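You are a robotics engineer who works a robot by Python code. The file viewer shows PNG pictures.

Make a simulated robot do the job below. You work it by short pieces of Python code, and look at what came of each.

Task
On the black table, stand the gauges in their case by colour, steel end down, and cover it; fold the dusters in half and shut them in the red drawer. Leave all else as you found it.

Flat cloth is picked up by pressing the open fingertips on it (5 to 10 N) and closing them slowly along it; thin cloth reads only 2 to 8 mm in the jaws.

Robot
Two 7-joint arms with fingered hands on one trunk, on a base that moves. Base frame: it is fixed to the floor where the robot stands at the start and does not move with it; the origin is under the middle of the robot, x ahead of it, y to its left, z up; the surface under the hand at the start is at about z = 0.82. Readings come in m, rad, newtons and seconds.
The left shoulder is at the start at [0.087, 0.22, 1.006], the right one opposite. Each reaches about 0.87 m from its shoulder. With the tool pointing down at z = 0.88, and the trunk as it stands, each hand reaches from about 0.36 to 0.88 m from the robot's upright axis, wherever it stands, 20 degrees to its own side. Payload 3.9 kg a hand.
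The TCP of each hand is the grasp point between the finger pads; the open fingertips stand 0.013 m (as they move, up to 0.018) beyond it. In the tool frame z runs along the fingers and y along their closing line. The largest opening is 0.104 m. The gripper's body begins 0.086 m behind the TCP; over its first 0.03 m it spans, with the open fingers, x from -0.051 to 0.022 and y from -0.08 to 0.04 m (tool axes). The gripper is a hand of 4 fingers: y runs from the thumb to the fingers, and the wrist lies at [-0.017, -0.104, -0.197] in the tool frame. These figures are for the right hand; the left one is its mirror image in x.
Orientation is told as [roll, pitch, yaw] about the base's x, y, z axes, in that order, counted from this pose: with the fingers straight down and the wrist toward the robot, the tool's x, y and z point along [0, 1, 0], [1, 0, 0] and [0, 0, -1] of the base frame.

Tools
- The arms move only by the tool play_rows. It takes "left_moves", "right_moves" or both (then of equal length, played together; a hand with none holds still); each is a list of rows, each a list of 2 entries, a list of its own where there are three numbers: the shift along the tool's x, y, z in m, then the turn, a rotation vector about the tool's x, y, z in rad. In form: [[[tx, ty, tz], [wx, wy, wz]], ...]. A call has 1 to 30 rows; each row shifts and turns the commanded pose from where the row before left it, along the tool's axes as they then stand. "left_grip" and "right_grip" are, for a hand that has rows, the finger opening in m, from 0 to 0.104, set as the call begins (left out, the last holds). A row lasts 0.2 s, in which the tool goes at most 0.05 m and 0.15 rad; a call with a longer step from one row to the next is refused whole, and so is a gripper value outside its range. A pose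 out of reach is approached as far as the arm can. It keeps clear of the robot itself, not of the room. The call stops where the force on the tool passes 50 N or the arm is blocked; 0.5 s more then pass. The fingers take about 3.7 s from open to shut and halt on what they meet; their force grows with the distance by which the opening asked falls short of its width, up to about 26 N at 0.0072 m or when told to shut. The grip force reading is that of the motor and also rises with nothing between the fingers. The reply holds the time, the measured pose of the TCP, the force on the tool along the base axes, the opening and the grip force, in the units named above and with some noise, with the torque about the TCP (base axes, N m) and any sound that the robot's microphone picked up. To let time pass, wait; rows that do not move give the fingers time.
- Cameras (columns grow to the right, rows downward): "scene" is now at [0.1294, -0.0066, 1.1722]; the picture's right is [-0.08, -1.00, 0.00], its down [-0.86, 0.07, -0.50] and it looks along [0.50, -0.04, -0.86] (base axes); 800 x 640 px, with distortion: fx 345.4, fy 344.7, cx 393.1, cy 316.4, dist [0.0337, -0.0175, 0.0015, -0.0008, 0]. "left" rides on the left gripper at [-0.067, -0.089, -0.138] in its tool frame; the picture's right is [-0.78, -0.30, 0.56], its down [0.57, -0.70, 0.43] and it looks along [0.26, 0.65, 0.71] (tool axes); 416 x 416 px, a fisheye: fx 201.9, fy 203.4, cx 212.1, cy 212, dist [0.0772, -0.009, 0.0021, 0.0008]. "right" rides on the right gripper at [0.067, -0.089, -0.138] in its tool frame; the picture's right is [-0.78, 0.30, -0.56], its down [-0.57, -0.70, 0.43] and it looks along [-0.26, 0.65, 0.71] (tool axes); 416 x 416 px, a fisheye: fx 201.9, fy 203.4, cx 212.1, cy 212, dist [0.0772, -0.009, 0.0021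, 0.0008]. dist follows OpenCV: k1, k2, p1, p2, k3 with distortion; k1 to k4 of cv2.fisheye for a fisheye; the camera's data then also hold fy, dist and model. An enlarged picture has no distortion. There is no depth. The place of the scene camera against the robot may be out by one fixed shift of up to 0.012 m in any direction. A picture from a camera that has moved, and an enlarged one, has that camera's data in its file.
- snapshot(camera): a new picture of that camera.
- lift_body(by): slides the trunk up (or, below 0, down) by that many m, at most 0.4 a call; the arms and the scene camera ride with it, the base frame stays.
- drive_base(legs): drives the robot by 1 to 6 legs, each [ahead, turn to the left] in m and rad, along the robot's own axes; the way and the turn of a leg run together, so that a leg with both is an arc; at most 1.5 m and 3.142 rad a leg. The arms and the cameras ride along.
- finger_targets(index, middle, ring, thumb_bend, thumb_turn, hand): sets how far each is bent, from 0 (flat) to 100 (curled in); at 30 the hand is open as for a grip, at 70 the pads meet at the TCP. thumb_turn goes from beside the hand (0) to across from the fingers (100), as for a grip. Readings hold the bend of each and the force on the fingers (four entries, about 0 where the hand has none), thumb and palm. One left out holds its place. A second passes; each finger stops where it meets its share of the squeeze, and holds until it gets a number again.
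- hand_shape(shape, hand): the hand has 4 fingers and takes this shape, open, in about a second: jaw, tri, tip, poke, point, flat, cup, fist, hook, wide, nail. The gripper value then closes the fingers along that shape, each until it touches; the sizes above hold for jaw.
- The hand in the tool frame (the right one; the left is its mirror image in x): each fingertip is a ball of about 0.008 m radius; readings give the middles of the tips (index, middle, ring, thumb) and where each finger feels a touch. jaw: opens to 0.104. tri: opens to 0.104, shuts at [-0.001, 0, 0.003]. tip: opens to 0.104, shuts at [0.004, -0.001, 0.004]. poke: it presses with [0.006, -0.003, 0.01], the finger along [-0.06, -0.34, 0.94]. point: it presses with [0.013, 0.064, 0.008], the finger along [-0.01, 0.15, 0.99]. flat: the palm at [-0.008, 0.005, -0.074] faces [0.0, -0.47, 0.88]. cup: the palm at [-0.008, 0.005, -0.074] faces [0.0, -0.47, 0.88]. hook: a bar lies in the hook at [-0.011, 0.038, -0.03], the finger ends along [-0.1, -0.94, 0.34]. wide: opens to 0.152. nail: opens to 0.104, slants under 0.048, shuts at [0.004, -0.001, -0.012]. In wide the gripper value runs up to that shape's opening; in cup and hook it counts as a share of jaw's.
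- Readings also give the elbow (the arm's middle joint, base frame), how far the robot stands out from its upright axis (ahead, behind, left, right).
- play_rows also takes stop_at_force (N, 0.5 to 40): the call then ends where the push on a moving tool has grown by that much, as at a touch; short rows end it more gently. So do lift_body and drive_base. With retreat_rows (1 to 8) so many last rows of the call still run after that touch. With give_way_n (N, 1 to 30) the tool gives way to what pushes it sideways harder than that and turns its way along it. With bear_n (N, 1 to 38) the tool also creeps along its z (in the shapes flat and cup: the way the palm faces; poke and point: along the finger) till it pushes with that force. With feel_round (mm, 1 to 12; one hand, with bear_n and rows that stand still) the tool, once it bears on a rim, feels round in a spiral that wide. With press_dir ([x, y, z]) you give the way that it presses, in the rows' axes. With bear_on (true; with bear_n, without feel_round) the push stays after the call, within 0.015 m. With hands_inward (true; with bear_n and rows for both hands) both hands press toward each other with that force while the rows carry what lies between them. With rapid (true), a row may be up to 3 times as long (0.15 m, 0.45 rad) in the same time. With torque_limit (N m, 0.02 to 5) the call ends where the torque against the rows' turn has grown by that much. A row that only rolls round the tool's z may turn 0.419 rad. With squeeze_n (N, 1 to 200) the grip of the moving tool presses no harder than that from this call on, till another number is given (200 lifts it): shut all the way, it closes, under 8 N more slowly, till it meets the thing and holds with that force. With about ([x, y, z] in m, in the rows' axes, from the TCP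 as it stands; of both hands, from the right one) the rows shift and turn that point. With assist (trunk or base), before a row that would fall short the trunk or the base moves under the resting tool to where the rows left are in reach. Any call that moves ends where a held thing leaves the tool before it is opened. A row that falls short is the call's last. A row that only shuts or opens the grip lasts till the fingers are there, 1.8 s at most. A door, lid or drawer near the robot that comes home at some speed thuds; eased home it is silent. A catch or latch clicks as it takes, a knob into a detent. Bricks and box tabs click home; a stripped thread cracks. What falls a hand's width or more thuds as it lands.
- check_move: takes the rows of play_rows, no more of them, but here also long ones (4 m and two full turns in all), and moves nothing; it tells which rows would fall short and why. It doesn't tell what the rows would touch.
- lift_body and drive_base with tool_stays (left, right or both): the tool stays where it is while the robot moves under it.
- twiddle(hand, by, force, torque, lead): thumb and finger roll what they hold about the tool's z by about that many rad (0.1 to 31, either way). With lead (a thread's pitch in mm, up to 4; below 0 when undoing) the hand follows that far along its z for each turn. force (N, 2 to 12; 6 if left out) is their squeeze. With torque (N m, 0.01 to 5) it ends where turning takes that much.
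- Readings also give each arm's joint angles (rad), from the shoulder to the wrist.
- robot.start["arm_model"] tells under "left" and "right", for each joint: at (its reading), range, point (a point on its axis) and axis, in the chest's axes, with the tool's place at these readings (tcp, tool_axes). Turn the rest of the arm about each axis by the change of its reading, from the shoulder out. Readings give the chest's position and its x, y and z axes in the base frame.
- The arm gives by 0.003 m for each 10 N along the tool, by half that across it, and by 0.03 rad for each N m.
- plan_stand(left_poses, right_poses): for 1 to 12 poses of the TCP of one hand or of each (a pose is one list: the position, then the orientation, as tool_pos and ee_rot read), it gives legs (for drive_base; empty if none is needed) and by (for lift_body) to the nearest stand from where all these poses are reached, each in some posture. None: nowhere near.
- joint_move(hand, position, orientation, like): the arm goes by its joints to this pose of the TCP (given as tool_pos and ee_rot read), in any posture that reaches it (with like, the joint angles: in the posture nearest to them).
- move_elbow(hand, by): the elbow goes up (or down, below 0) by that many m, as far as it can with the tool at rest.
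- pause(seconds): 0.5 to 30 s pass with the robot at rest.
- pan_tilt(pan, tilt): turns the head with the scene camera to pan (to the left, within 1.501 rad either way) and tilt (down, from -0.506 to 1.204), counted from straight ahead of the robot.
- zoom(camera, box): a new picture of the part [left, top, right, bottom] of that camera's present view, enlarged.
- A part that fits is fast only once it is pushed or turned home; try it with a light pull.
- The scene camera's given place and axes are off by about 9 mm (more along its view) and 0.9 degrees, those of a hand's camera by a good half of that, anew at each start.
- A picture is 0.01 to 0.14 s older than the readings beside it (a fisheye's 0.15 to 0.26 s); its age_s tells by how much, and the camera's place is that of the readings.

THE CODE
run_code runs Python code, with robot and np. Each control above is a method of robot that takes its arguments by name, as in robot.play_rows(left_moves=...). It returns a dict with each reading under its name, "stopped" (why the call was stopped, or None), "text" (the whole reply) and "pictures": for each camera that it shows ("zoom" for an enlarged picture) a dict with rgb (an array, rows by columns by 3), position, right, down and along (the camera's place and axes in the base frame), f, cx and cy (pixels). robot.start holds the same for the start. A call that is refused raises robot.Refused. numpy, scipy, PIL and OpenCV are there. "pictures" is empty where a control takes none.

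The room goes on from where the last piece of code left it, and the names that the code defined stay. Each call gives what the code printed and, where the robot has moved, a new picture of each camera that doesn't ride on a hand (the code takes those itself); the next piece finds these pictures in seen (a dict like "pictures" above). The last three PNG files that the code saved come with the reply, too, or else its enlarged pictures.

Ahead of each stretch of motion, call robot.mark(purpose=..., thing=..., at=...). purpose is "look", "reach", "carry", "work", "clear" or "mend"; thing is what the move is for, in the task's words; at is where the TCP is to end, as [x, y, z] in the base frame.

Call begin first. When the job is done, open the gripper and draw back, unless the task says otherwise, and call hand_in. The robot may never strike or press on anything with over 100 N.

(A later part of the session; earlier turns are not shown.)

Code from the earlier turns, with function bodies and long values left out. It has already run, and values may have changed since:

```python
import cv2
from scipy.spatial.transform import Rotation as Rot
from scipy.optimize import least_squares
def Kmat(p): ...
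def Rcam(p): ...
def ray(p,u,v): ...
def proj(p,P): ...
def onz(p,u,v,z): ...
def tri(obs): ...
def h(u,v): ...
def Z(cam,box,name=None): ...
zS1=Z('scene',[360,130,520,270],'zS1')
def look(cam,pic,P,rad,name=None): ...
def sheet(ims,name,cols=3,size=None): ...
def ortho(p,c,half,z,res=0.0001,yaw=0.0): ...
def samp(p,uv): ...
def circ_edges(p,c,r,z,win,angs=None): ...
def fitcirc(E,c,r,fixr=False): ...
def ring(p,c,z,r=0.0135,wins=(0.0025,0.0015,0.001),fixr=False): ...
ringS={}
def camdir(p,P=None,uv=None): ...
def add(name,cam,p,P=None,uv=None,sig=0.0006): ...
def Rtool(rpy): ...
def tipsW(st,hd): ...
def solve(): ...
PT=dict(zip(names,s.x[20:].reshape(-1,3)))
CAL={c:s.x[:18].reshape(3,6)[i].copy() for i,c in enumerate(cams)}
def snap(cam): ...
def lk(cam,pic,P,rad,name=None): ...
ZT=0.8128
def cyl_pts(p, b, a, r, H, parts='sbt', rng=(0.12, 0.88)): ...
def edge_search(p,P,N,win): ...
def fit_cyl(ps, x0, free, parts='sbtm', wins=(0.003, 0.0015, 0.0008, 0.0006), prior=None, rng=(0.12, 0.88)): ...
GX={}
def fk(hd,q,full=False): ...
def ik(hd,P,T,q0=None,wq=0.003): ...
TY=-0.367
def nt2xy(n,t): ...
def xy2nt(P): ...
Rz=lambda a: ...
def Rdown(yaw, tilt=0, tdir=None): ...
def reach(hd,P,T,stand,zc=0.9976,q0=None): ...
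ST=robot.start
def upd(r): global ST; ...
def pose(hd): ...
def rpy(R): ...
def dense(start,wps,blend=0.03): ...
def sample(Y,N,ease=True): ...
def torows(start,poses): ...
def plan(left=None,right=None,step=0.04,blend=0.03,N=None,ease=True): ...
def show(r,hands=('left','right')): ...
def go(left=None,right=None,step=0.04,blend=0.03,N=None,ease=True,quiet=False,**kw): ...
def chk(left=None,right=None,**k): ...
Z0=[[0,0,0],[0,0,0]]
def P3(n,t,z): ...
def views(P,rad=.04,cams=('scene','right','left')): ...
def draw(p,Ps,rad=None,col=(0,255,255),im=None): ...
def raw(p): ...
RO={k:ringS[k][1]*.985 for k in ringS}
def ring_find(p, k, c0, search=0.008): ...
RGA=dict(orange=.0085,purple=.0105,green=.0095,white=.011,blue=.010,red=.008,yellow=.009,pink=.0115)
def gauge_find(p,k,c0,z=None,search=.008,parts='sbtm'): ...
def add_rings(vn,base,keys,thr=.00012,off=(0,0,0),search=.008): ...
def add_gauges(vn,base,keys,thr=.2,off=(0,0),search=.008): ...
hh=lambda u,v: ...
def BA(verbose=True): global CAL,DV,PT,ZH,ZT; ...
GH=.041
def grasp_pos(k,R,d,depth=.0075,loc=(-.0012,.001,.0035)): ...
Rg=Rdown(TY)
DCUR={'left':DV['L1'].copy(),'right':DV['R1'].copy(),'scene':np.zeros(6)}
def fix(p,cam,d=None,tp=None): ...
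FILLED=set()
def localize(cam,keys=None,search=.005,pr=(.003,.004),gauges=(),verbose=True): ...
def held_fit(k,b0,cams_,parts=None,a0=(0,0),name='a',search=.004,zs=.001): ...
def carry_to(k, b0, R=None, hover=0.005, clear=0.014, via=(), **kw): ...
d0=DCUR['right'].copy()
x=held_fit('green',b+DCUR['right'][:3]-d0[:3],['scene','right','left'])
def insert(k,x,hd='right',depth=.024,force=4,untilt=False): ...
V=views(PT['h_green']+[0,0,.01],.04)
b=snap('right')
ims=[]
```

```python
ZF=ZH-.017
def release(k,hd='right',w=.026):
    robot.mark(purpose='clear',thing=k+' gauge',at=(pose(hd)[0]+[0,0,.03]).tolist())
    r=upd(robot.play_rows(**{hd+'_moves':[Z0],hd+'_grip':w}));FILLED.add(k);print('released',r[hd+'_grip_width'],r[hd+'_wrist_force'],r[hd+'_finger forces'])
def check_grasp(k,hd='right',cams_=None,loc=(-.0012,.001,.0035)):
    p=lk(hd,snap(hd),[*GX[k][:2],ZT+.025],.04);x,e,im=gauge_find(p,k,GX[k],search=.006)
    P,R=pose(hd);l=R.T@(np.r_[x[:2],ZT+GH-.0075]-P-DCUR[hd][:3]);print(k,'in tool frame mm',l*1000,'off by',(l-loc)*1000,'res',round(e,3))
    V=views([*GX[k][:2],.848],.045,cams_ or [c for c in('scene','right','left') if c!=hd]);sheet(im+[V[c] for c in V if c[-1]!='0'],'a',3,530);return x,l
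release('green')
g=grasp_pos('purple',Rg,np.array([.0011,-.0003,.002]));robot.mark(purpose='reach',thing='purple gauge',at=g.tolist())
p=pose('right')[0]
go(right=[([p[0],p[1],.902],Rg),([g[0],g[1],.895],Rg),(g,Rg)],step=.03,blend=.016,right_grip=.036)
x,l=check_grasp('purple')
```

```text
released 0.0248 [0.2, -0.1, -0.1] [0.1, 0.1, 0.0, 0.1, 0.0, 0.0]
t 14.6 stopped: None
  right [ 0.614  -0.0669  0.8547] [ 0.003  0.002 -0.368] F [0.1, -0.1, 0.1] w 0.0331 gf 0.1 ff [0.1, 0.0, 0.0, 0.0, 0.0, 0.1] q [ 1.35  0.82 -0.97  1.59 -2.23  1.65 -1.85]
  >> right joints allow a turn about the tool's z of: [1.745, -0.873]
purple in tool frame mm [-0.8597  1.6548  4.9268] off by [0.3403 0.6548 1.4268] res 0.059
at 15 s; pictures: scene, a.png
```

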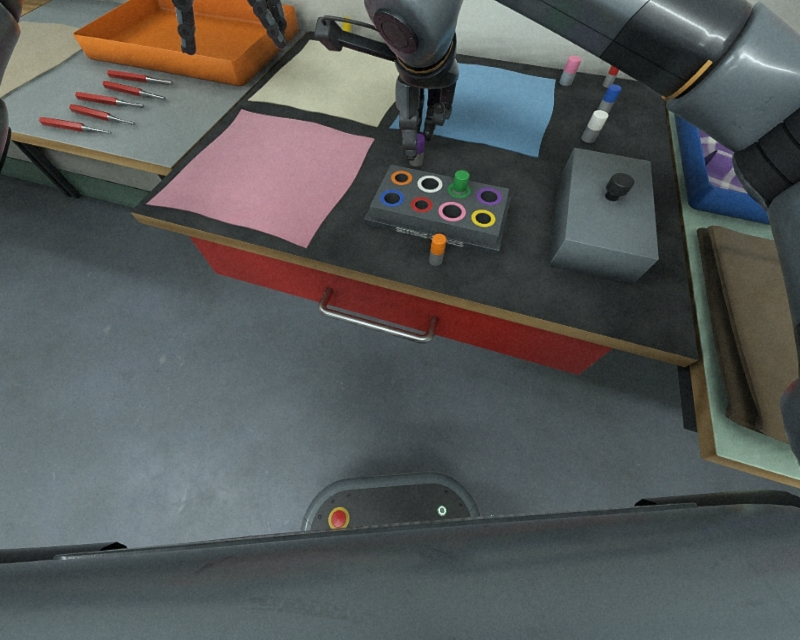

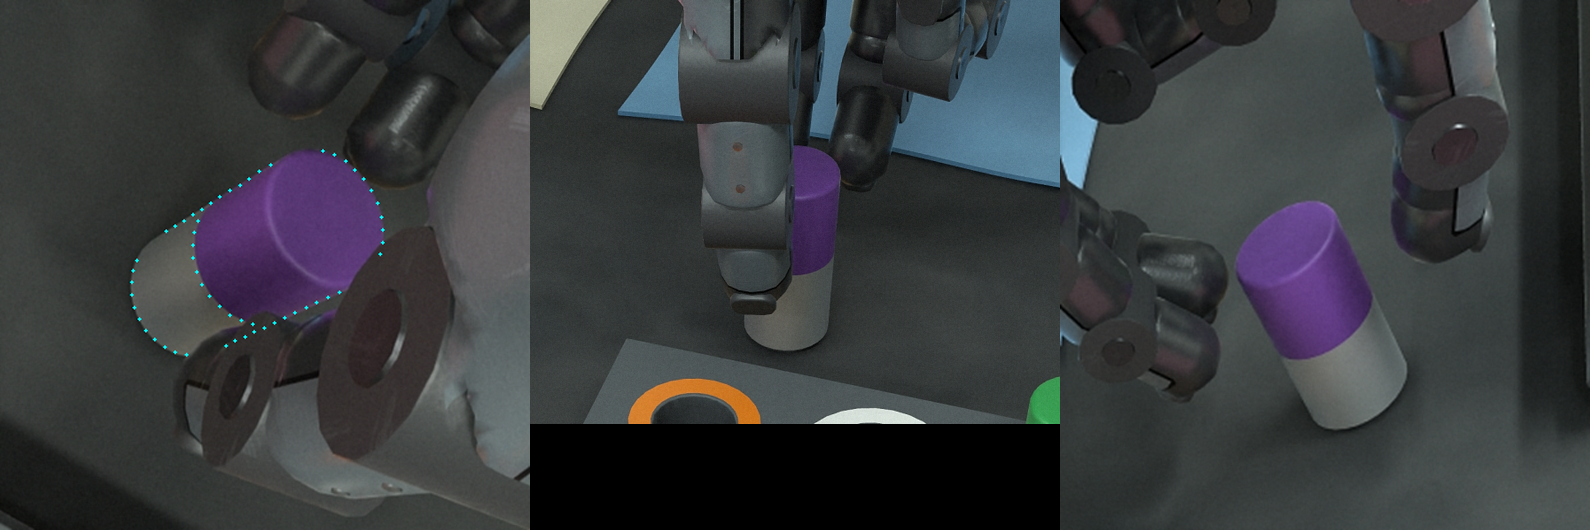

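```python
def grip(hd='right',n=12):
    r=upd(robot.play_rows(**{hd+'_moves':[Z0],hd+'_grip':0.0},squeeze_n=n));show(r,[hd]);print(r[hd+'_fingertips']);return r
def foot_guess(k,hd='right',loc=(-.0022,-.0003)):
    p,R=pose(hd);b=p+DCUR[hd][:3]+R@[loc[0],loc[1],0];b[2]=ZT;return b
def hover_fit(k,b,hd='right',cams_=('scene','right','left')):
    d0=DCUR[hd].copy()
    for c in cams_: localize(c,pr=(.001,.001) if c=='scene' else (.003,.004),gauges=[g for g in FILLED] if len(FILLED)>3 else ())
    return held_fit(k,b+DCUR[hd][:3]-d0[:3],list(cams_))
grip()
b=carry_to('purple',foot_guess('purple'),Rg,clear=.034,step=.035)
x=hover_fit('purple',b)
```

```text
t 16.3 stopped: None
  right [ 0.6139 -0.067   0.8546] [ 0.003  0.002 -0.368] F [-0.1, -0.1, 0.2] w 0.013 gf 12.0 ff [5.7, 5.8, 0.1, 0.0, 10.8, 0.1] q [ 1.35  0.82 -0.97  1.59 -2.23  1.65 -1.85]
  >> right joints allow a turn about the tool's z of: [1.745, -0.873]
[[0.0078, 0.0127, 0.0043], [-0.0109, 0.0143, 0.0031], [-0.0299, -0.0071, -0.0597], [-0.0003, -0.0146, 0.0031]]
t 18.6 stopped: None
  right [ 0.498  -0.1522  0.8892] [ 0.002 -0.003 -0.368] F [0.3, -0.2, -0.6] w 0.013 gf 11.9 ff [5.8, 5.6, 0.0, 0.0, 10.9, 0.1] q [ 1.2   1.24 -0.78  2.1  -2.03  1.74 -1.77]
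  >> right joints allow a turn about the tool's z of: [5.236, -0.873]
scene localized on ['orange', 'white', 'purple', 'blue', 'red', 'pink', 'yellow'] d mm [ 0.1939  0.0441  0.0122 -0.3897  0.1525  0.2495] res 0.09
right localized on ['orange', 'white', 'purple', 'blue', 'red', 'pink', 'yellow'] d mm [ 2.3415  0.1729  1.9245 -1.3452 -0.0807 -4.2638] res 0.07
left localized on ['orange', 'white', 'blue', 'red', 'pink', 'yellow'] d mm [-1.0059 -0.4809 -3.3622  1.104  -0.9255 -4.6348] res 0.1
gauge foot - hole mm [ 0.9345 -0.2423  5.005 ] tilt [ 0.0266 -0.0145] res 0.118
at 19 s; pictures: scene, a.png
```

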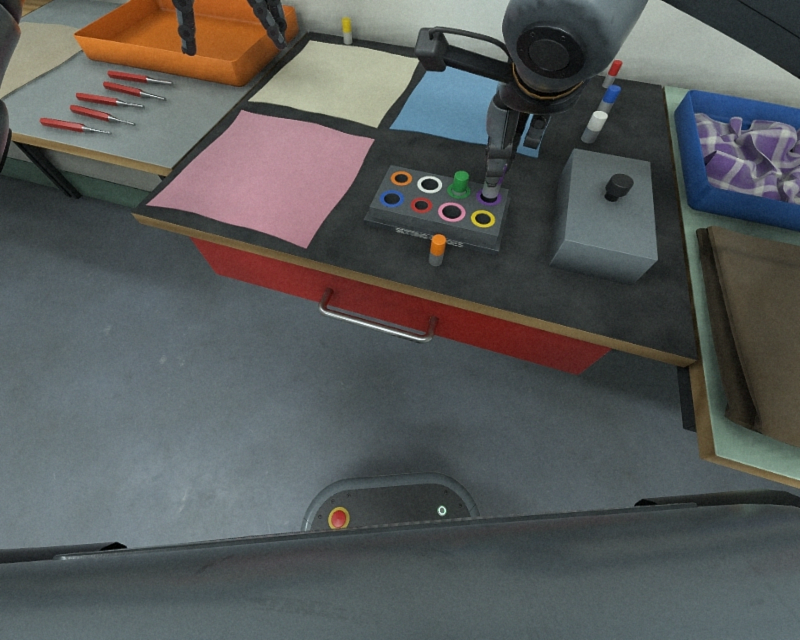

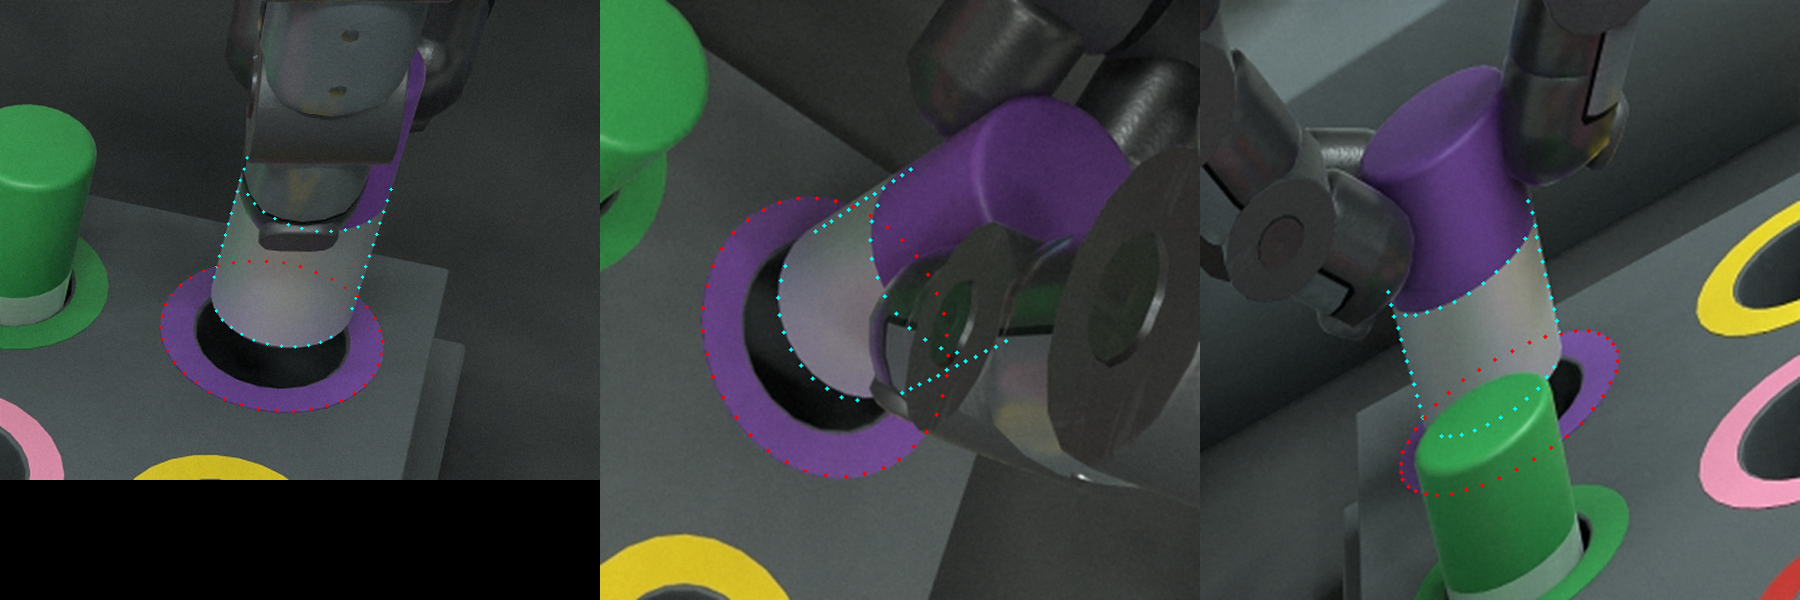

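```python
d=insert('purple',x,depth=.02)
zf=fix(zS1,'scene')
for nm,uv,z in (('topFL',(174,158),ZH),('topFR',(714,270),ZH),('topNR',(666,481),ZH),('topNL',(79,348),ZH),('baseNL',(56,430),ZT),('baseNR',(661,572),ZT),('ledgeNL',(53,407),ZT+.0125),('ledgeNR',(670,549),ZT+.0125),('ledgeFR',(722,309),ZT+.0125),('footNR',(652,526),ZT+.0125)):
    print(nm,xy2nt(onz(zf,*uv,z)))
q0=ST['right_joint angles']
for yw in(-.4,0,.4,.7,1.0):
    q,e=reach('right',[*GX['orange'][:2],.855],Rdown(TY+yw),(0,0,0),q0=q0);print(yw,round(e,4),q.round(2))
```

```text
t 20.9 stopped: stopped in row 7 (right hand): the force on the tool changed by as much as was asked; the commanded pose now lies on the row's line, as far along as the tool got
  right [ 0.4973 -0.1515  0.8667] [ 0.002 -0.003 -0.368] F [-0.1, 0.1, 1.4] w 0.0133 gf 11.8 ff [6.1, 6.0, 0.0, 0.0, 11.5, 0.1] q [ 1.17  1.24 -0.81  2.12 -2.07  1.7  -1.74]
  >> right joints allow a turn about the tool's z of: [5.061, -0.873] | stopped in row 7 (right hand): the force on the tool changed by as much as was asked; the commanded pose now lies on the row's line, as far along as the tool got
depth in hole mm 17.5 lateral miss [0.3408 0.3996]
topFL [0.5442 0.1808]
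topFR [0.543  0.0119]
topNR [0.4543 0.0126]
topNL [0.455  0.1809]
baseNL [0.4503 0.1884]
baseNR [0.4498 0.0055]
ledgeNL [0.4471 0.1873]
ledgeNR [0.4471 0.0058]
ledgeFR [0.5485 0.0053]
footNR [0.454  0.0119]
-0.4 0.0001 [ 1.59  0.94 -1.22  2.13 -1.86  1.98 -0.96]
0 0.0 [ 1.27  0.99 -0.89  2.27 -2.08  1.95 -1.43]
0.4 0.0 [ 1.17  1.17 -0.81  2.34 -2.02  1.63 -1.83]
0.7 0.0001 [ 1.08  1.28 -0.74  2.34 -1.92  1.38 -2.18]
1.0 0.0001 [ 0.95  1.33 -0.67  2.29 -1.77  1.2  -2.58]
at 21 s; pictures: scene
```

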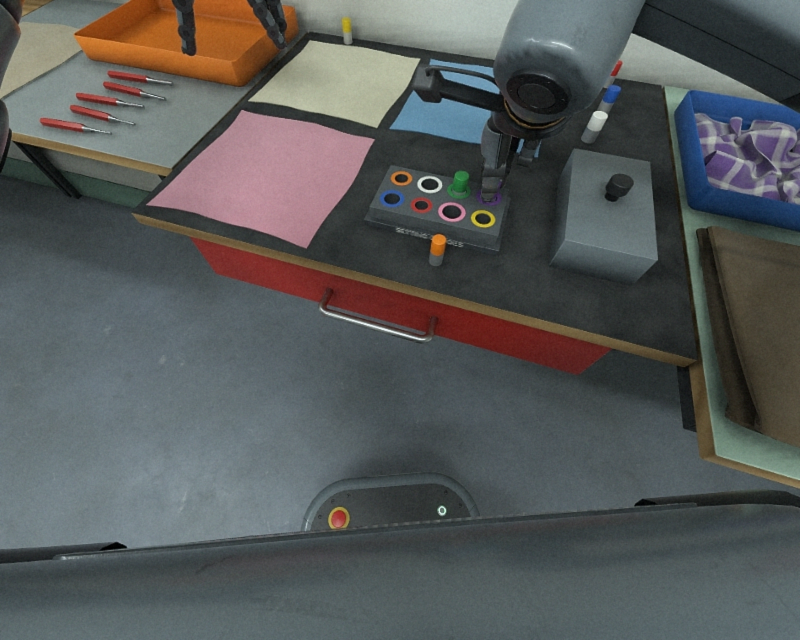

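```python
release('purple',w=.028)
Ro=Rdown(TY+.4);LOC=(-.0018,.0005,.0035)
g=grasp_pos('orange',Ro,np.array([.0015,-.0005,.0025]),loc=LOC);robot.mark(purpose='reach',thing='orange gauge',at=g.tolist())
p=pose('right')[0]
go(right=[([p[0],p[1],.902],Rg),([g[0],g[1],.895],Ro),(g,Ro)],step=.03,blend=.016)
localize('right')
x,l=check_grasp('orange',loc=LOC)
```

```text
released 0.0284 [0.0, -0.1, 0.2] [0.0, 0.0, 0.0, 0.0, 0.0, 0.0]
t 24.6 stopped: None
  right [ 0.4139 -0.0727  0.8539] [0.    0.005 0.032] F [0.0, -0.2, 0.1] w 0.0284 gf 0.0 ff [0.1, 0.0, 0.0, 0.0, 0.0, 0.0] q [ 1.18  1.16 -0.82  2.35 -2.02  1.63 -1.82]
  >> right joints allow a turn about the tool's z of: [5.236, -0.873]
right localized on ['orange', 'blue', 'red'] d mm [ 2.3808 -1.0416  4.7277 -1.7419 -0.0941 -4.5052] res 0.04
orange in tool frame mm [-1.5904  0.4441  5.6726] off by [ 0.2096 -0.0559  2.1726] res 0.116
at 25 s; pictures: scene, a.png
```

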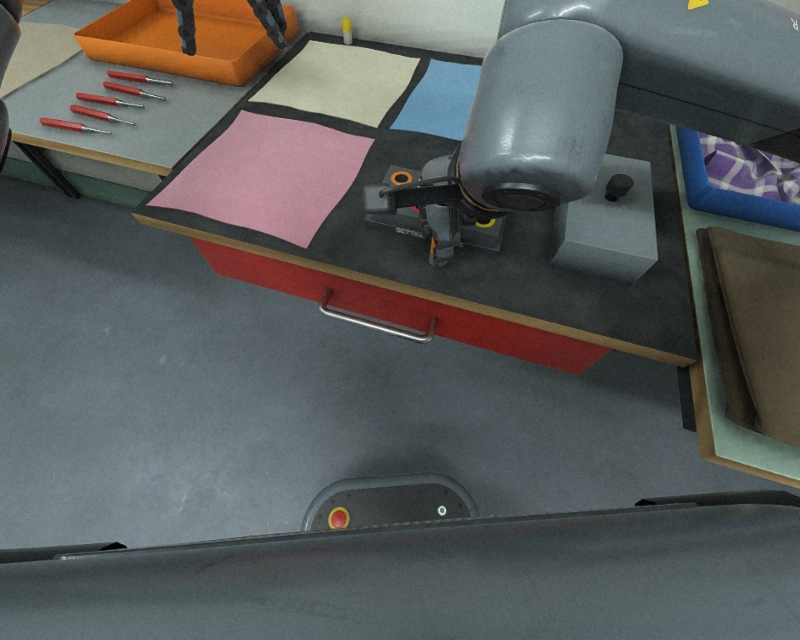

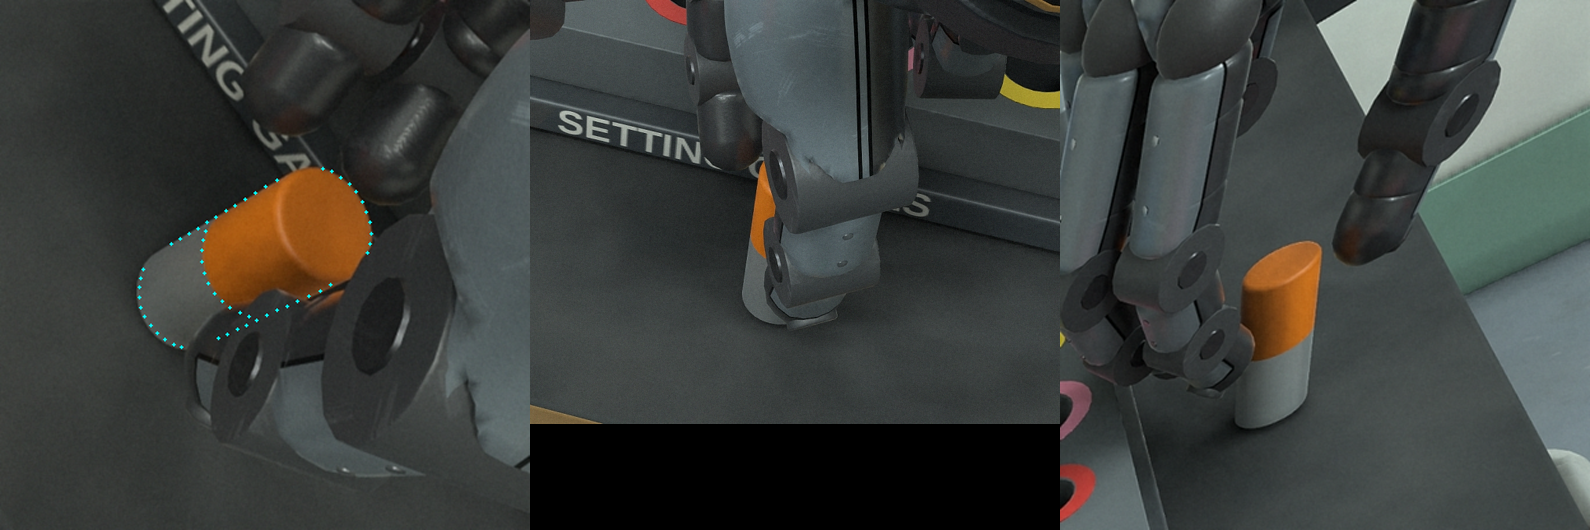

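```python
grip()
b=carry_to('orange',foot_guess('orange'),Rg,clear=.018,step=.035)
x=hover_fit('orange',b)
```

```text
t 26.3 stopped: None
  right [ 0.414  -0.0728  0.8542] [0.    0.005 0.032] F [0.0, -0.3, 0.2] w 0.0097 gf 8.4 ff [3.0, 4.7, 0.1, 0.0, 7.7, 0.0] q [ 1.18  1.16 -0.82  2.35 -2.02  1.63 -1.82]
  >> right joints allow a turn about the tool's z of: [5.236, -0.873]
[[0.0083, 0.0121, 0.0031], [-0.0115, 0.0108, 0.0041], [-0.0304, -0.0071, -0.0594], [0.0005, -0.014, 0.0031]]
t 28.3 stopped: None
  right [ 0.5416 -0.0365  0.8891] [-0.005 -0.003 -0.358] F [-0.2, -0.1, -0.2] w 0.009 gf 11.7 ff [4.8, 6.9, 0.0, 0.0, 11.2, 0.1] q [ 1.46  0.84 -1.    1.79 -2.12  1.79 -1.68]
  >> right joints allow a turn about the tool's z of: [5.061, -1.047]
scene localized on ['orange', 'white', 'blue', 'red', 'pink', 'yellow'] d mm [ 0.2049  0.0446  0.0503 -0.4634  0.1829  0.2613] res 0.1
right localized on ['orange', 'white', 'blue', 'red', 'pink', 'yellow'] d mm [ 1.9342 -0.0536  6.3158 -2.3018  0.6919 -7.4112] res 0.08
left localized on ['orange', 'blue', 'red', 'pink'] d mm [-1.3246 -0.6355 -3.2511  1.2714 -1.4457 -4.7282] res 0.11
gauge foot - hole mm [-0.3519  1.9951  7.5968] tilt [ 0.0063 -0.0294] res 0.082
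at 28 s; pictures: scene, a.png
```

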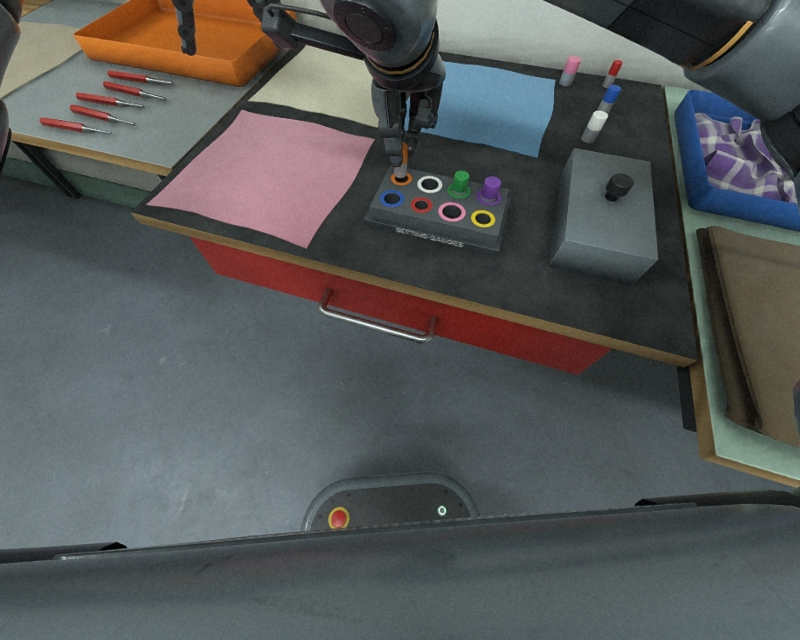

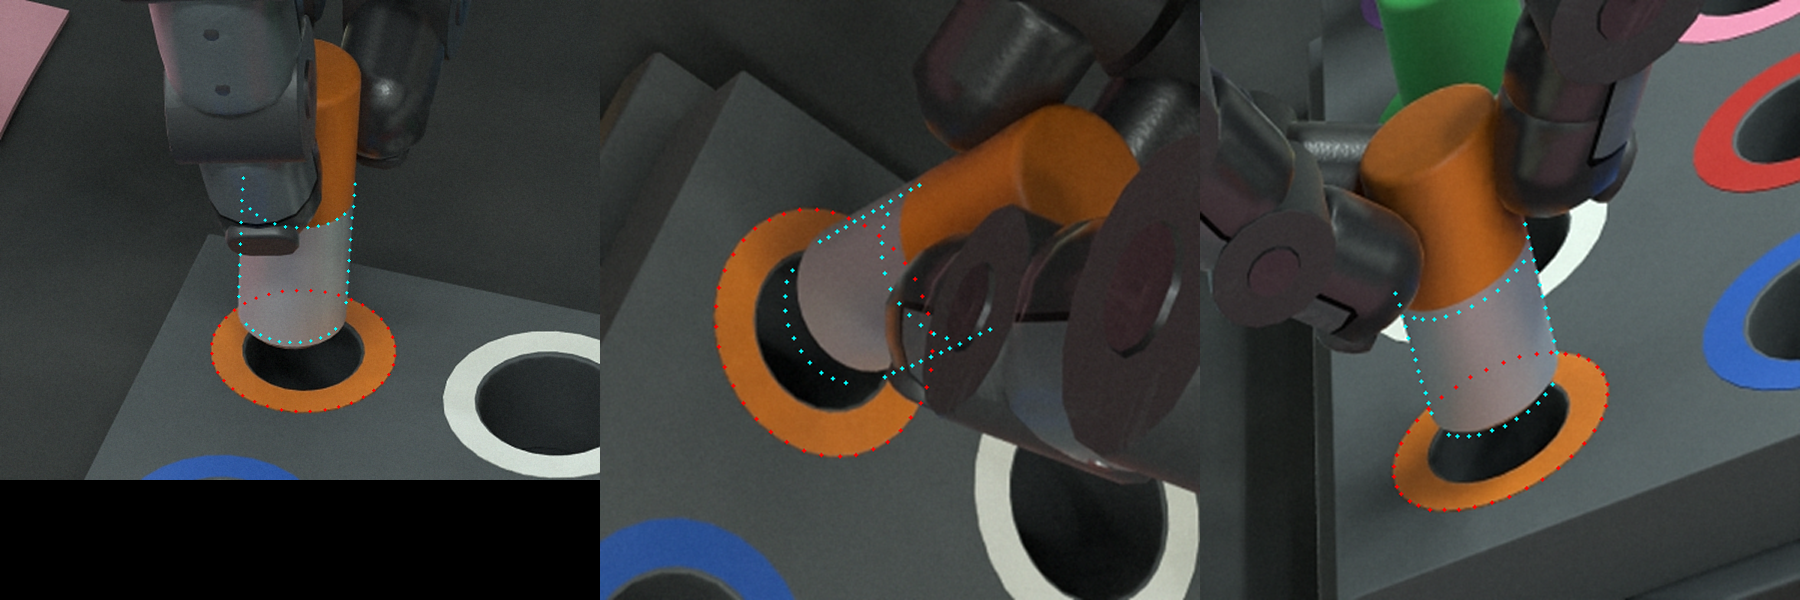

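```python
r=upd(robot.pause(seconds=.5));show(r,['right'])
DCUR['right'][2]=.004
x=hover_fit('orange',x[:3]+[0,0,0])
```

```text
t 28.8 stopped: None
  right [ 0.5419 -0.0367  0.8886] [-0.005 -0.002 -0.366] F [-0.1, 0.3, 0.0] w 0.009 gf 11.8 ff [4.7, 7.0, 0.0, 0.0, 11.3, 0.0] q [ 1.46  0.84 -1.01  1.78 -2.12  1.79 -1.67]
scene localized on ['orange', 'white', 'blue', 'red', 'pink', 'yellow'] d mm [ 0.1718  0.0991  0.0808 -0.4714  0.1798  0.2422] res 0.09
right localized on ['orange', 'white', 'blue', 'red', 'pink', 'yellow'] d mm [ 1.3007 -0.5254  1.2881 -1.8216  0.1842 -5.7646] res 0.04
left localized on ['orange', 'blue', 'red', 'pink'] d mm [-1.6099 -0.7075 -2.9426  1.1005 -1.8914 -4.3313] res 0.1
gauge foot - hole mm [-0.4899  2.0079  6.3539] tilt [ 0.0192 -0.0412] res 0.071
at 29 s; pictures: scene, a.png
```

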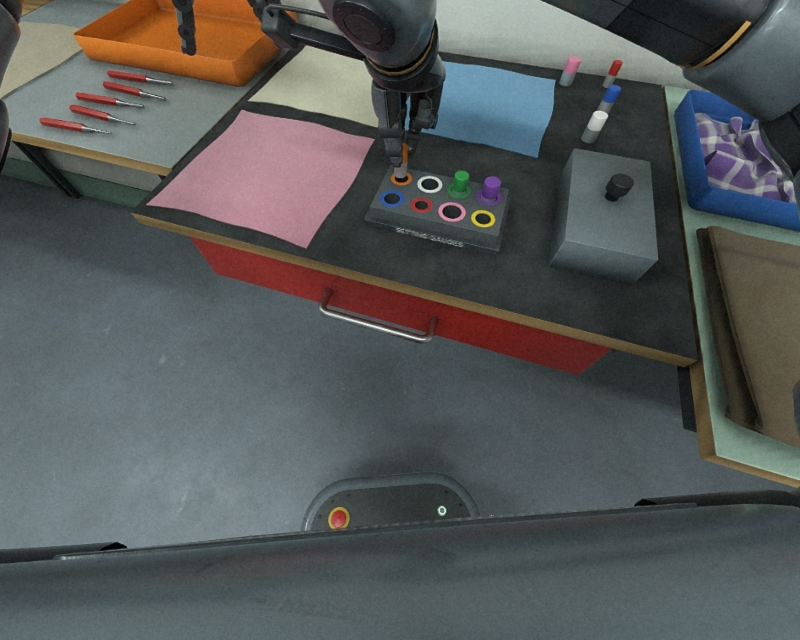

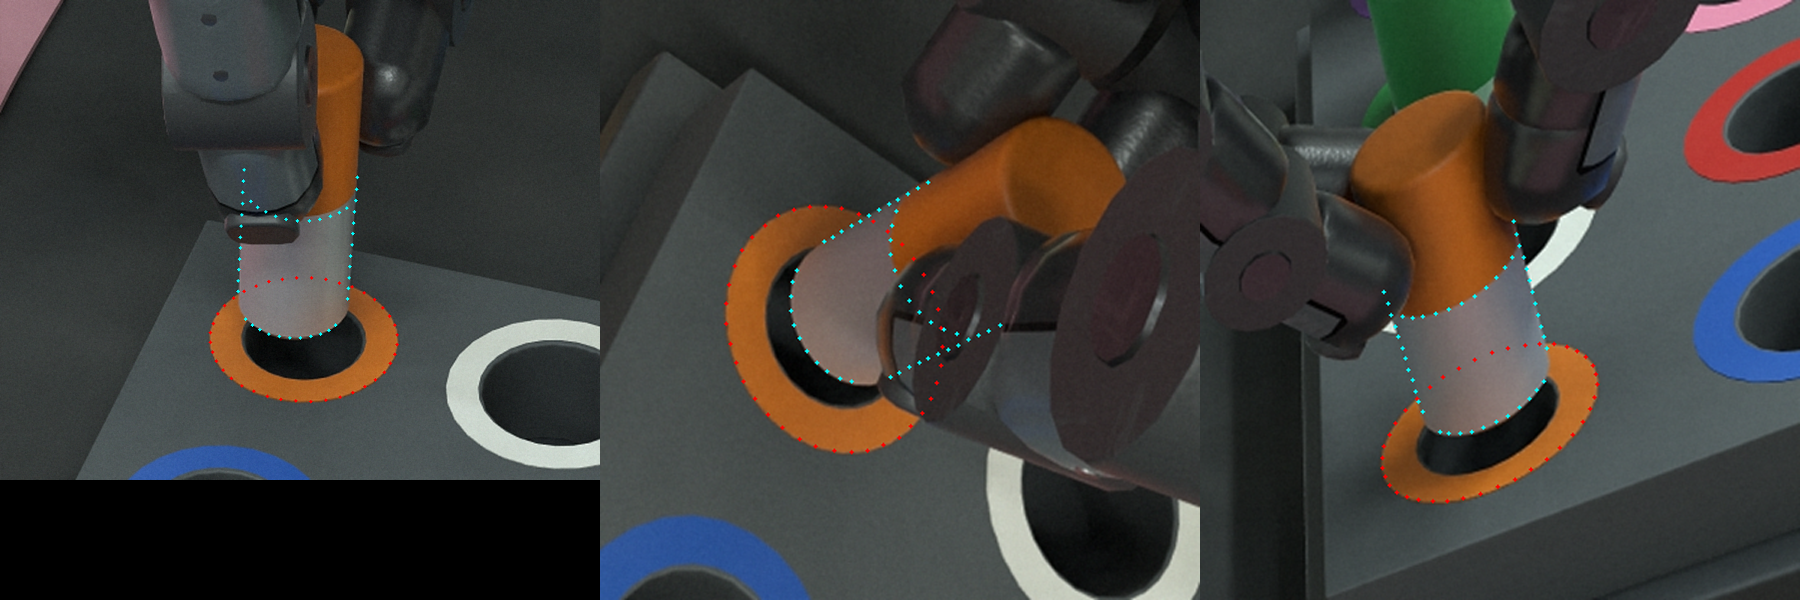

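```python
def go(left=None,right=None,step=0.04,blend=0.03,N=None,ease=True,quiet=False,settle=0,**kw):
    RW,PS=plan(left,right,step,blend,N,ease)
    for hd in RW: RW[hd]+=[Z0]*settle
    n=len(next(iter(RW.values())));k=-(-n//30);cut=np.linspace(0,n,k+1).round().astype(int)
    for a,b in zip(cut[:-1],cut[1:]):
        r=upd(robot.play_rows(**{hd+'_moves':RW[hd][a:b] for hd in RW},**kw))
        if r['stopped']:break
    if not quiet: show(r,list(RW))
    return r
d=insert('orange',x,depth=.02)
if d>.0145:
    release('orange',w=.024)
    g=grasp_pos('white',Rg,np.array([.001,.0003,.001]),loc=LOC);robot.mark(purpose='reach',thing='white gauge',at=g.tolist())
    p=pose('right')[0]
    go(right=[([p[0],p[1],.905],Rg),([g[0],g[1],.90],Rg),(g,Rg)],step=.04,blend=.02,right_grip=.038,settle=2)
    x,l=check_grasp('white',loc=LOC)
```

```text
t 31.0 stopped: stopped in row 7 (right hand): the force on the tool changed by as much as was asked; the commanded pose now lies on the row's line, as far along as the tool got
  right [ 0.5423 -0.0382  0.8648] [-0.005 -0.003 -0.366] F [-0.1, -0.1, 1.2] w 0.009 gf 12.4 ff [5.0, 7.3, 0.0, 0.1, 11.7, 0.1] q [ 1.43  0.84 -1.03  1.8  -2.15  1.76 -1.65]
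  >> right joints allow a turn about the tool's z of: [5.236, -1.047] | stopped in row 7 (right hand): the force on the tool changed by as much as was asked; the commanded pose now lies on the row's line, as far along as the tool got
depth in hole mm 17.4 lateral miss [-0.0133  0.3432]
released 0.0234 [0.2, 0.0, 0.2] [0.1, 0.1, 0.0, 0.0, 0.0, 0.1]
t 35.6 stopped: None
  right [ 0.6567 -0.3565  0.8547] [ 0.002 -0.004 -0.366] F [0.0, -0.1, 0.2] w 0.0364 gf 0.2 ff [0.0, 0.0, 0.0, 0.0, 0.0, 0.0] q [ 1.12  1.38 -0.92  1.45 -1.94  1.2  -2.4 ]
  >> right joints allow a turn about the tool's z of: [1.92, -0.349]
white in tool frame mm [-1.6242 -0.7942  3.0287] off by [ 0.1758 -1.2942 -0.4713] res 0.084
at 36 s; pictures: scene, a.png
```

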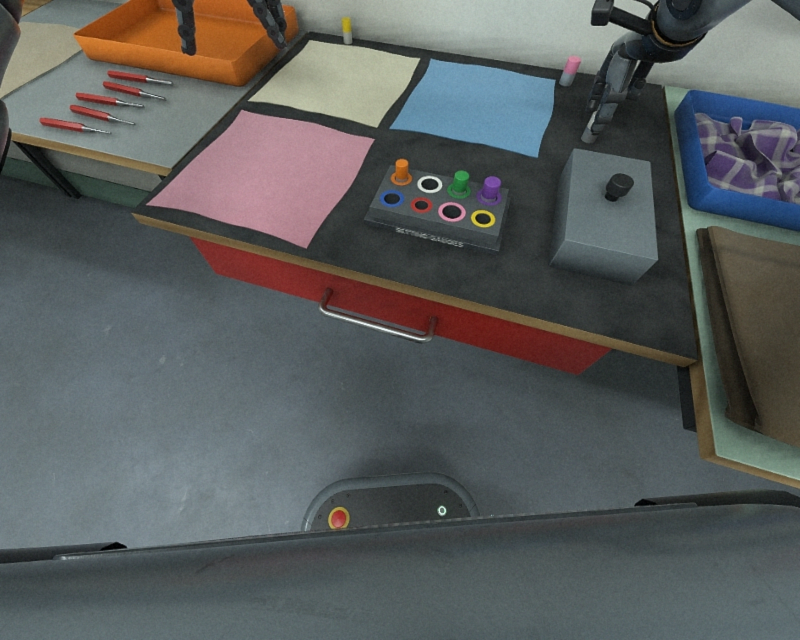

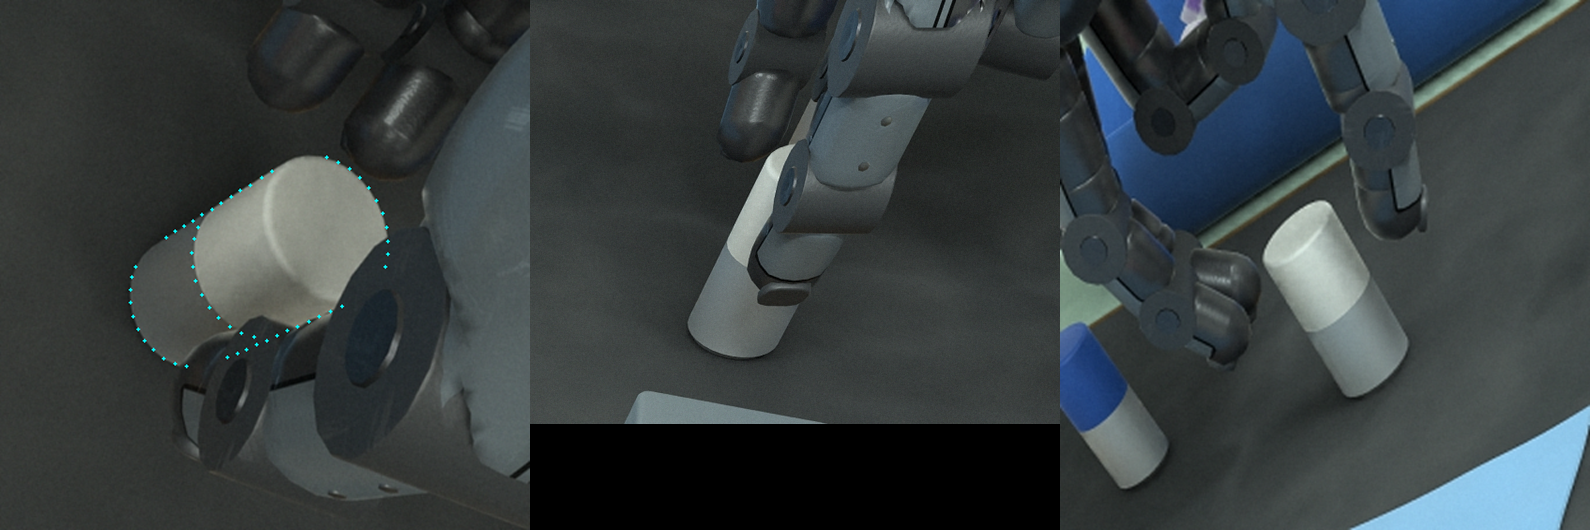

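```python
grip()
b=carry_to('white',foot_guess('white',loc=(-.0018,-.0007)),Rg,clear=.034,step=.04,settle=2)
x=hover_fit('white',b)
```

```text
t 37.5 stopped: None
  right [ 0.6558 -0.3562  0.8552] [ 0.002 -0.004 -0.366] F [0.0, 0.1, 0.9] w 0.0112 gf 9.4 ff [2.9, 6.6, 0.1, 0.0, 9.3, 0.0] q [ 1.12  1.39 -0.92  1.45 -1.94  1.2  -2.4 ]
  >> right joints allow a turn about the tool's z of: [1.92, -0.349]
[[0.0079, 0.0121, 0.0044], [-0.0112, 0.014, 0.0043], [-0.0299, -0.0076, -0.0593], [-0.0005, -0.0166, 0.0022]]
t 40.5 stopped: None
  right [ 0.529  -0.076   0.8902] [ 0.003  0.002 -0.365] F [0.1, -0.4, -0.9] w 0.0115 gf 11.7 ff [3.7, 8.4, 0.0, 0.0, 12.0, 0.0] q [ 1.42  0.99 -0.99  1.9  -2.06  1.75 -1.68]
  >> right joints allow a turn about the tool's z of: [5.236, -1.047]
scene localized on ['white', 'blue', 'red', 'pink', 'yellow'] d mm [ 0.0782  0.1723  0.1799 -0.5327  0.2146  0.3916] res 0.06
right localized on ['white', 'blue', 'red', 'pink', 'yellow'] d mm [ 1.7778 -0.2462  1.0074 -1.4021  0.2601 -5.6616] res 0.02
left localized on ['white', 'blue', 'red', 'pink', 'yellow'] d mm [-1.4218 -0.4917 -2.97    0.7757 -2.5542 -4.8801] res 0.04
gauge foot - hole mm [-0.1431  0.9793  4.5514] tilt [ 0.0341 -0.0648] res 0.101
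at 41 s; pictures: scene, a.png
```

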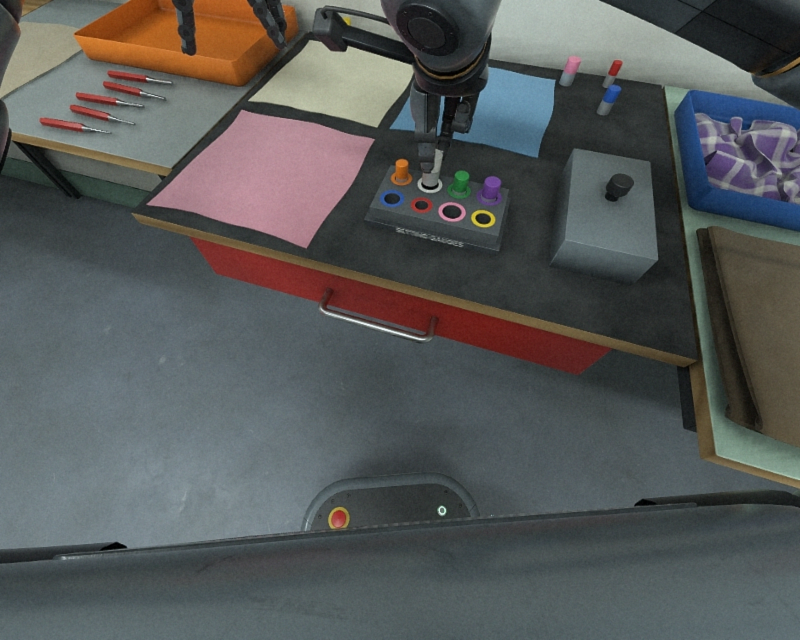

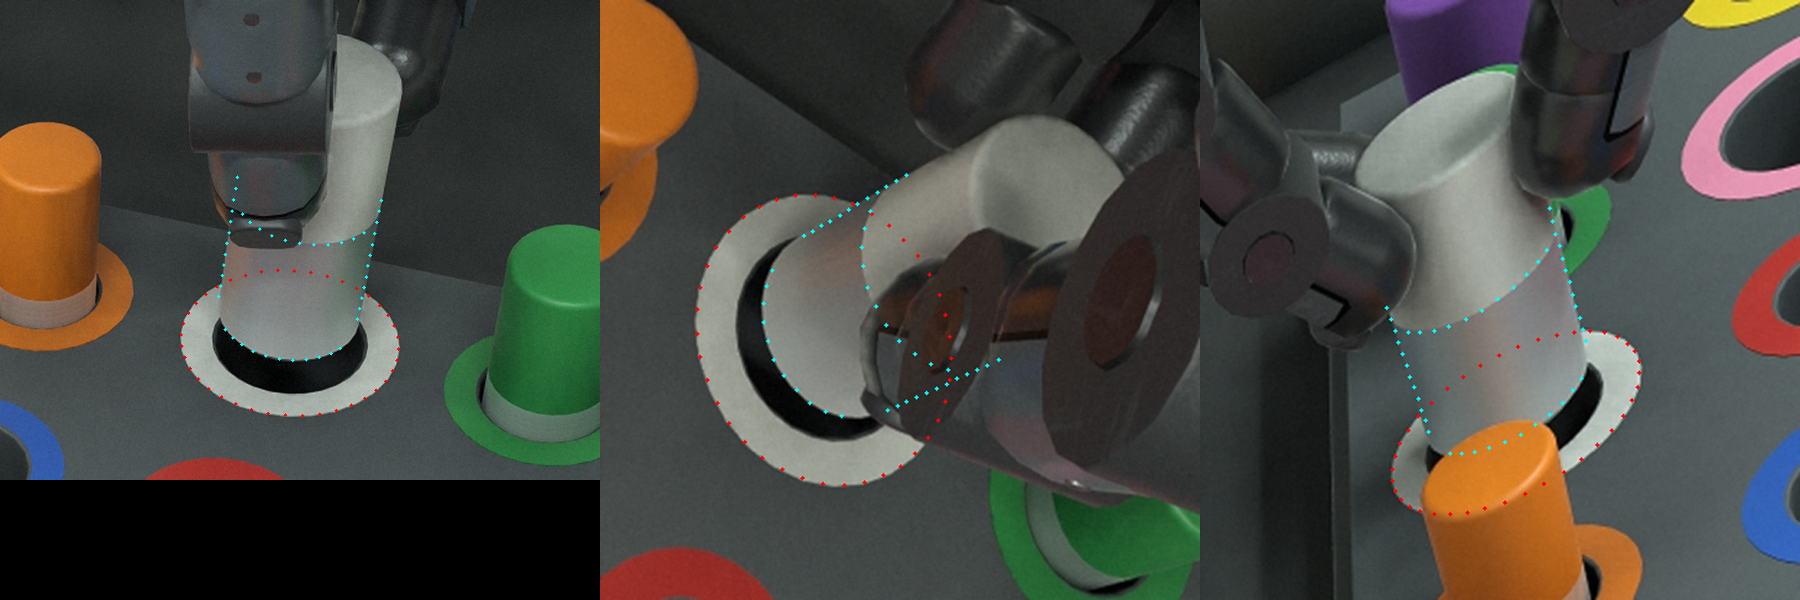

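```python
d=insert('white',x,depth=.02,untilt=True)
if d>.0145:
    release('white',w=.028)
    g=grasp_pos('blue',Rg,np.array([.002,.0,.001]),loc=(-.0012,.0003,.0035));robot.mark(purpose='reach',thing='blue gauge',at=g.tolist())
    p,R=pose('right')
    go(right=[([p[0],p[1],.905],R),([g[0],g[1],.90],Rg),(g,Rg)],step=.042,blend=.02,right_grip=.038,settle=2)
    x,l=check_grasp('blue',loc=(-.0012,.0003,.0035));print(ST['chest position'])
```

```text
t 42.8 stopped: stopped in row 7 (right hand): the force on the tool changed by as much as was asked; the commanded pose now lies on the row's line, as far along as the tool got
  right [ 0.5279 -0.0746  0.8681] [-0.047 -0.052 -0.363] F [-0.1, -0.2, 1.1] w 0.0119 gf 11.4 ff [3.6, 10.1, 0.0, 0.0, 13.6, 0.1] q [ 1.43  0.96 -1.05  1.92 -2.14  1.77 -1.65]
  >> right joints allow a turn about the tool's z of: [5.061, -1.047] | stopped in row 7 (right hand): the force on the tool changed by as much as was asked; the commanded pose now lies on the row's line, as far along as the tool got
depth in hole mm 17.5 lateral miss [ 0.0327 -0.0429]
released 0.0266 [-0.2, -0.4, 0.1] [0.0, 0.0, 0.0, 0.1, 0.1, 0.0]
t 47.4 stopped: None
  right [ 0.7296 -0.4087  0.8554] [-0.002  0.002 -0.366] F [0.1, 0.0, 0.3] w 0.0364 gf 0.1 ff [0.1, 0.1, 0.1, 0.0, 0.0, 0.0] q [ 1.23  1.17 -0.96  0.96 -1.92  1.13 -2.69]
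  >> right joints allow a turn about the tool's z of: [1.222, -0.175]
blue in tool frame mm [-1.1364  2.0871  3.4526] off by [ 0.0636  1.7871 -0.0474] res 0.081
[0.0, -0.0001, 0.9977]
at 47 s; pictures: scene, a.png
```

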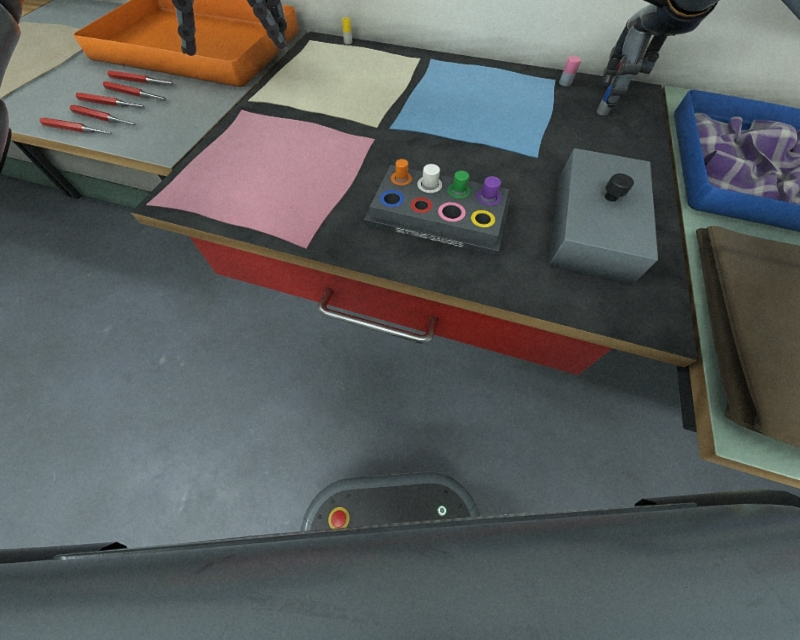

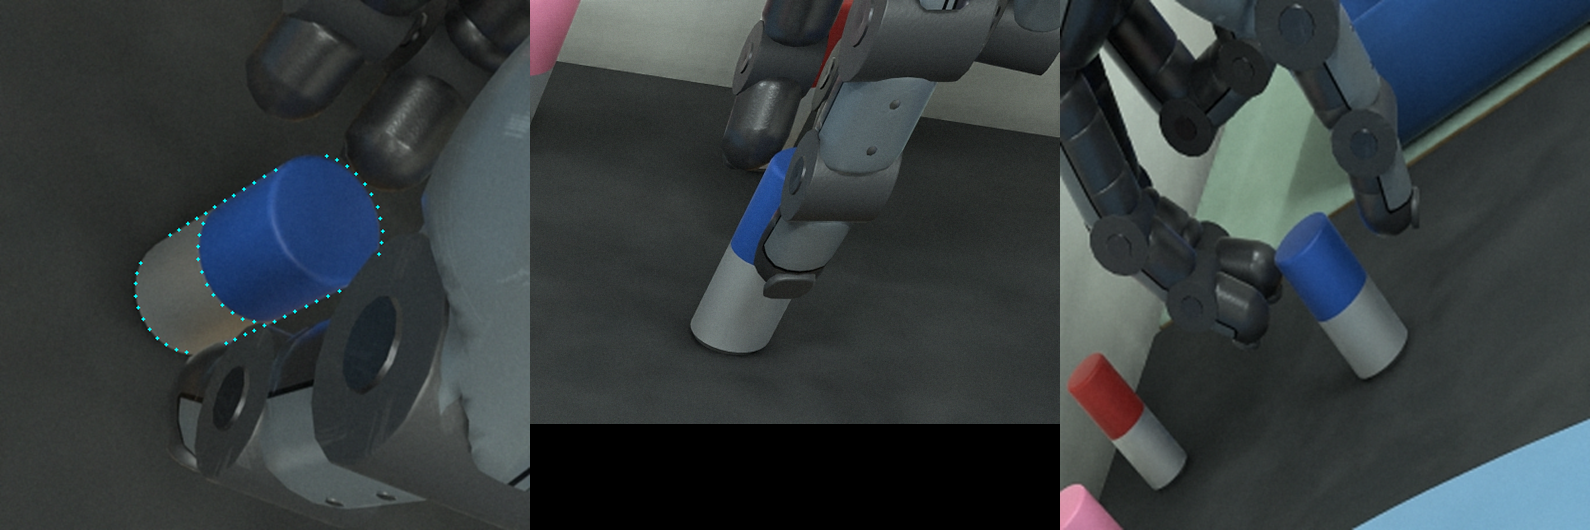

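```python
grip()
Rb=Rdown(TY+.95)
q,e=reach('right',[*PT['h_blue'][:2],.87],Rb,(0,0,0),q0=ST['right_joint angles']);print(q,e)
b=carry_to('blue',foot_guess('blue',loc=(-.0013,.001)),Rb,clear=.034,step=.042,settle=2)
x=hover_fit('blue',b)
```

```text
t 49.3 stopped: None
  right [ 0.7297 -0.4087  0.8553] [-0.002  0.004 -0.366] F [-0.1, -0.1, 0.0] w 0.0122 gf 12.6 ff [5.5, 5.5, 0.0, 0.0, 10.6, 0.0] q [ 1.23  1.17 -0.96  0.96 -1.92  1.13 -2.69]
  >> right joints allow a turn about the tool's z of: [1.222, -0.175]
[[0.0082, 0.0131, 0.0035], [-0.011, 0.0168, 0.0035], [-0.0295, -0.0069, -0.06], [0.0003, -0.0125, 0.0035]]
[ 1.2658  1.0874 -0.9383  1.9492 -1.8249  1.2082 -2.5685] 5.003545847741441e-05
t 52.9 stopped: None
  right [ 0.5005 -0.022   0.8894] [ 0.004 -0.003  0.578] F [0.0, -0.3, -0.6] w 0.0126 gf 12.3 ff [5.2, 5.9, 0.0, 0.0, 10.7, 0.0] q [ 1.29  1.09 -0.91  1.95 -1.8   1.24 -2.56]
  >> right joints allow a turn about the tool's z of: [6.109, -0.175]
scene localized on ['blue', 'red', 'pink', 'yellow', 'ggreen', 'gwhite', 'gorange', 'gpurple'] d mm [-0.579   0.108   0.7303  0.1969  0.0981  0.1927] res 1.69
right localized on ['blue', 'red', 'pink', 'yellow', 'ggreen', 'gwhite', 'gorange', 'gpurple'] d mm [ 2.9705 -0.4026  1.8162  0.5029  0.1724 -7.6984] res 2.8
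left localized on ['blue', 'ggreen', 'gwhite', 'gorange', 'gpurple'] d mm [-2.8194 -7.0849 -6.7935  4.5386 -2.2181 -9.3133] res 3.79
gauge foot - hole mm [2.4051 0.5268 3.1186] tilt [ 0.0265 -0.0035] res 0.124
at 53 s; pictures: scene, a.png
```

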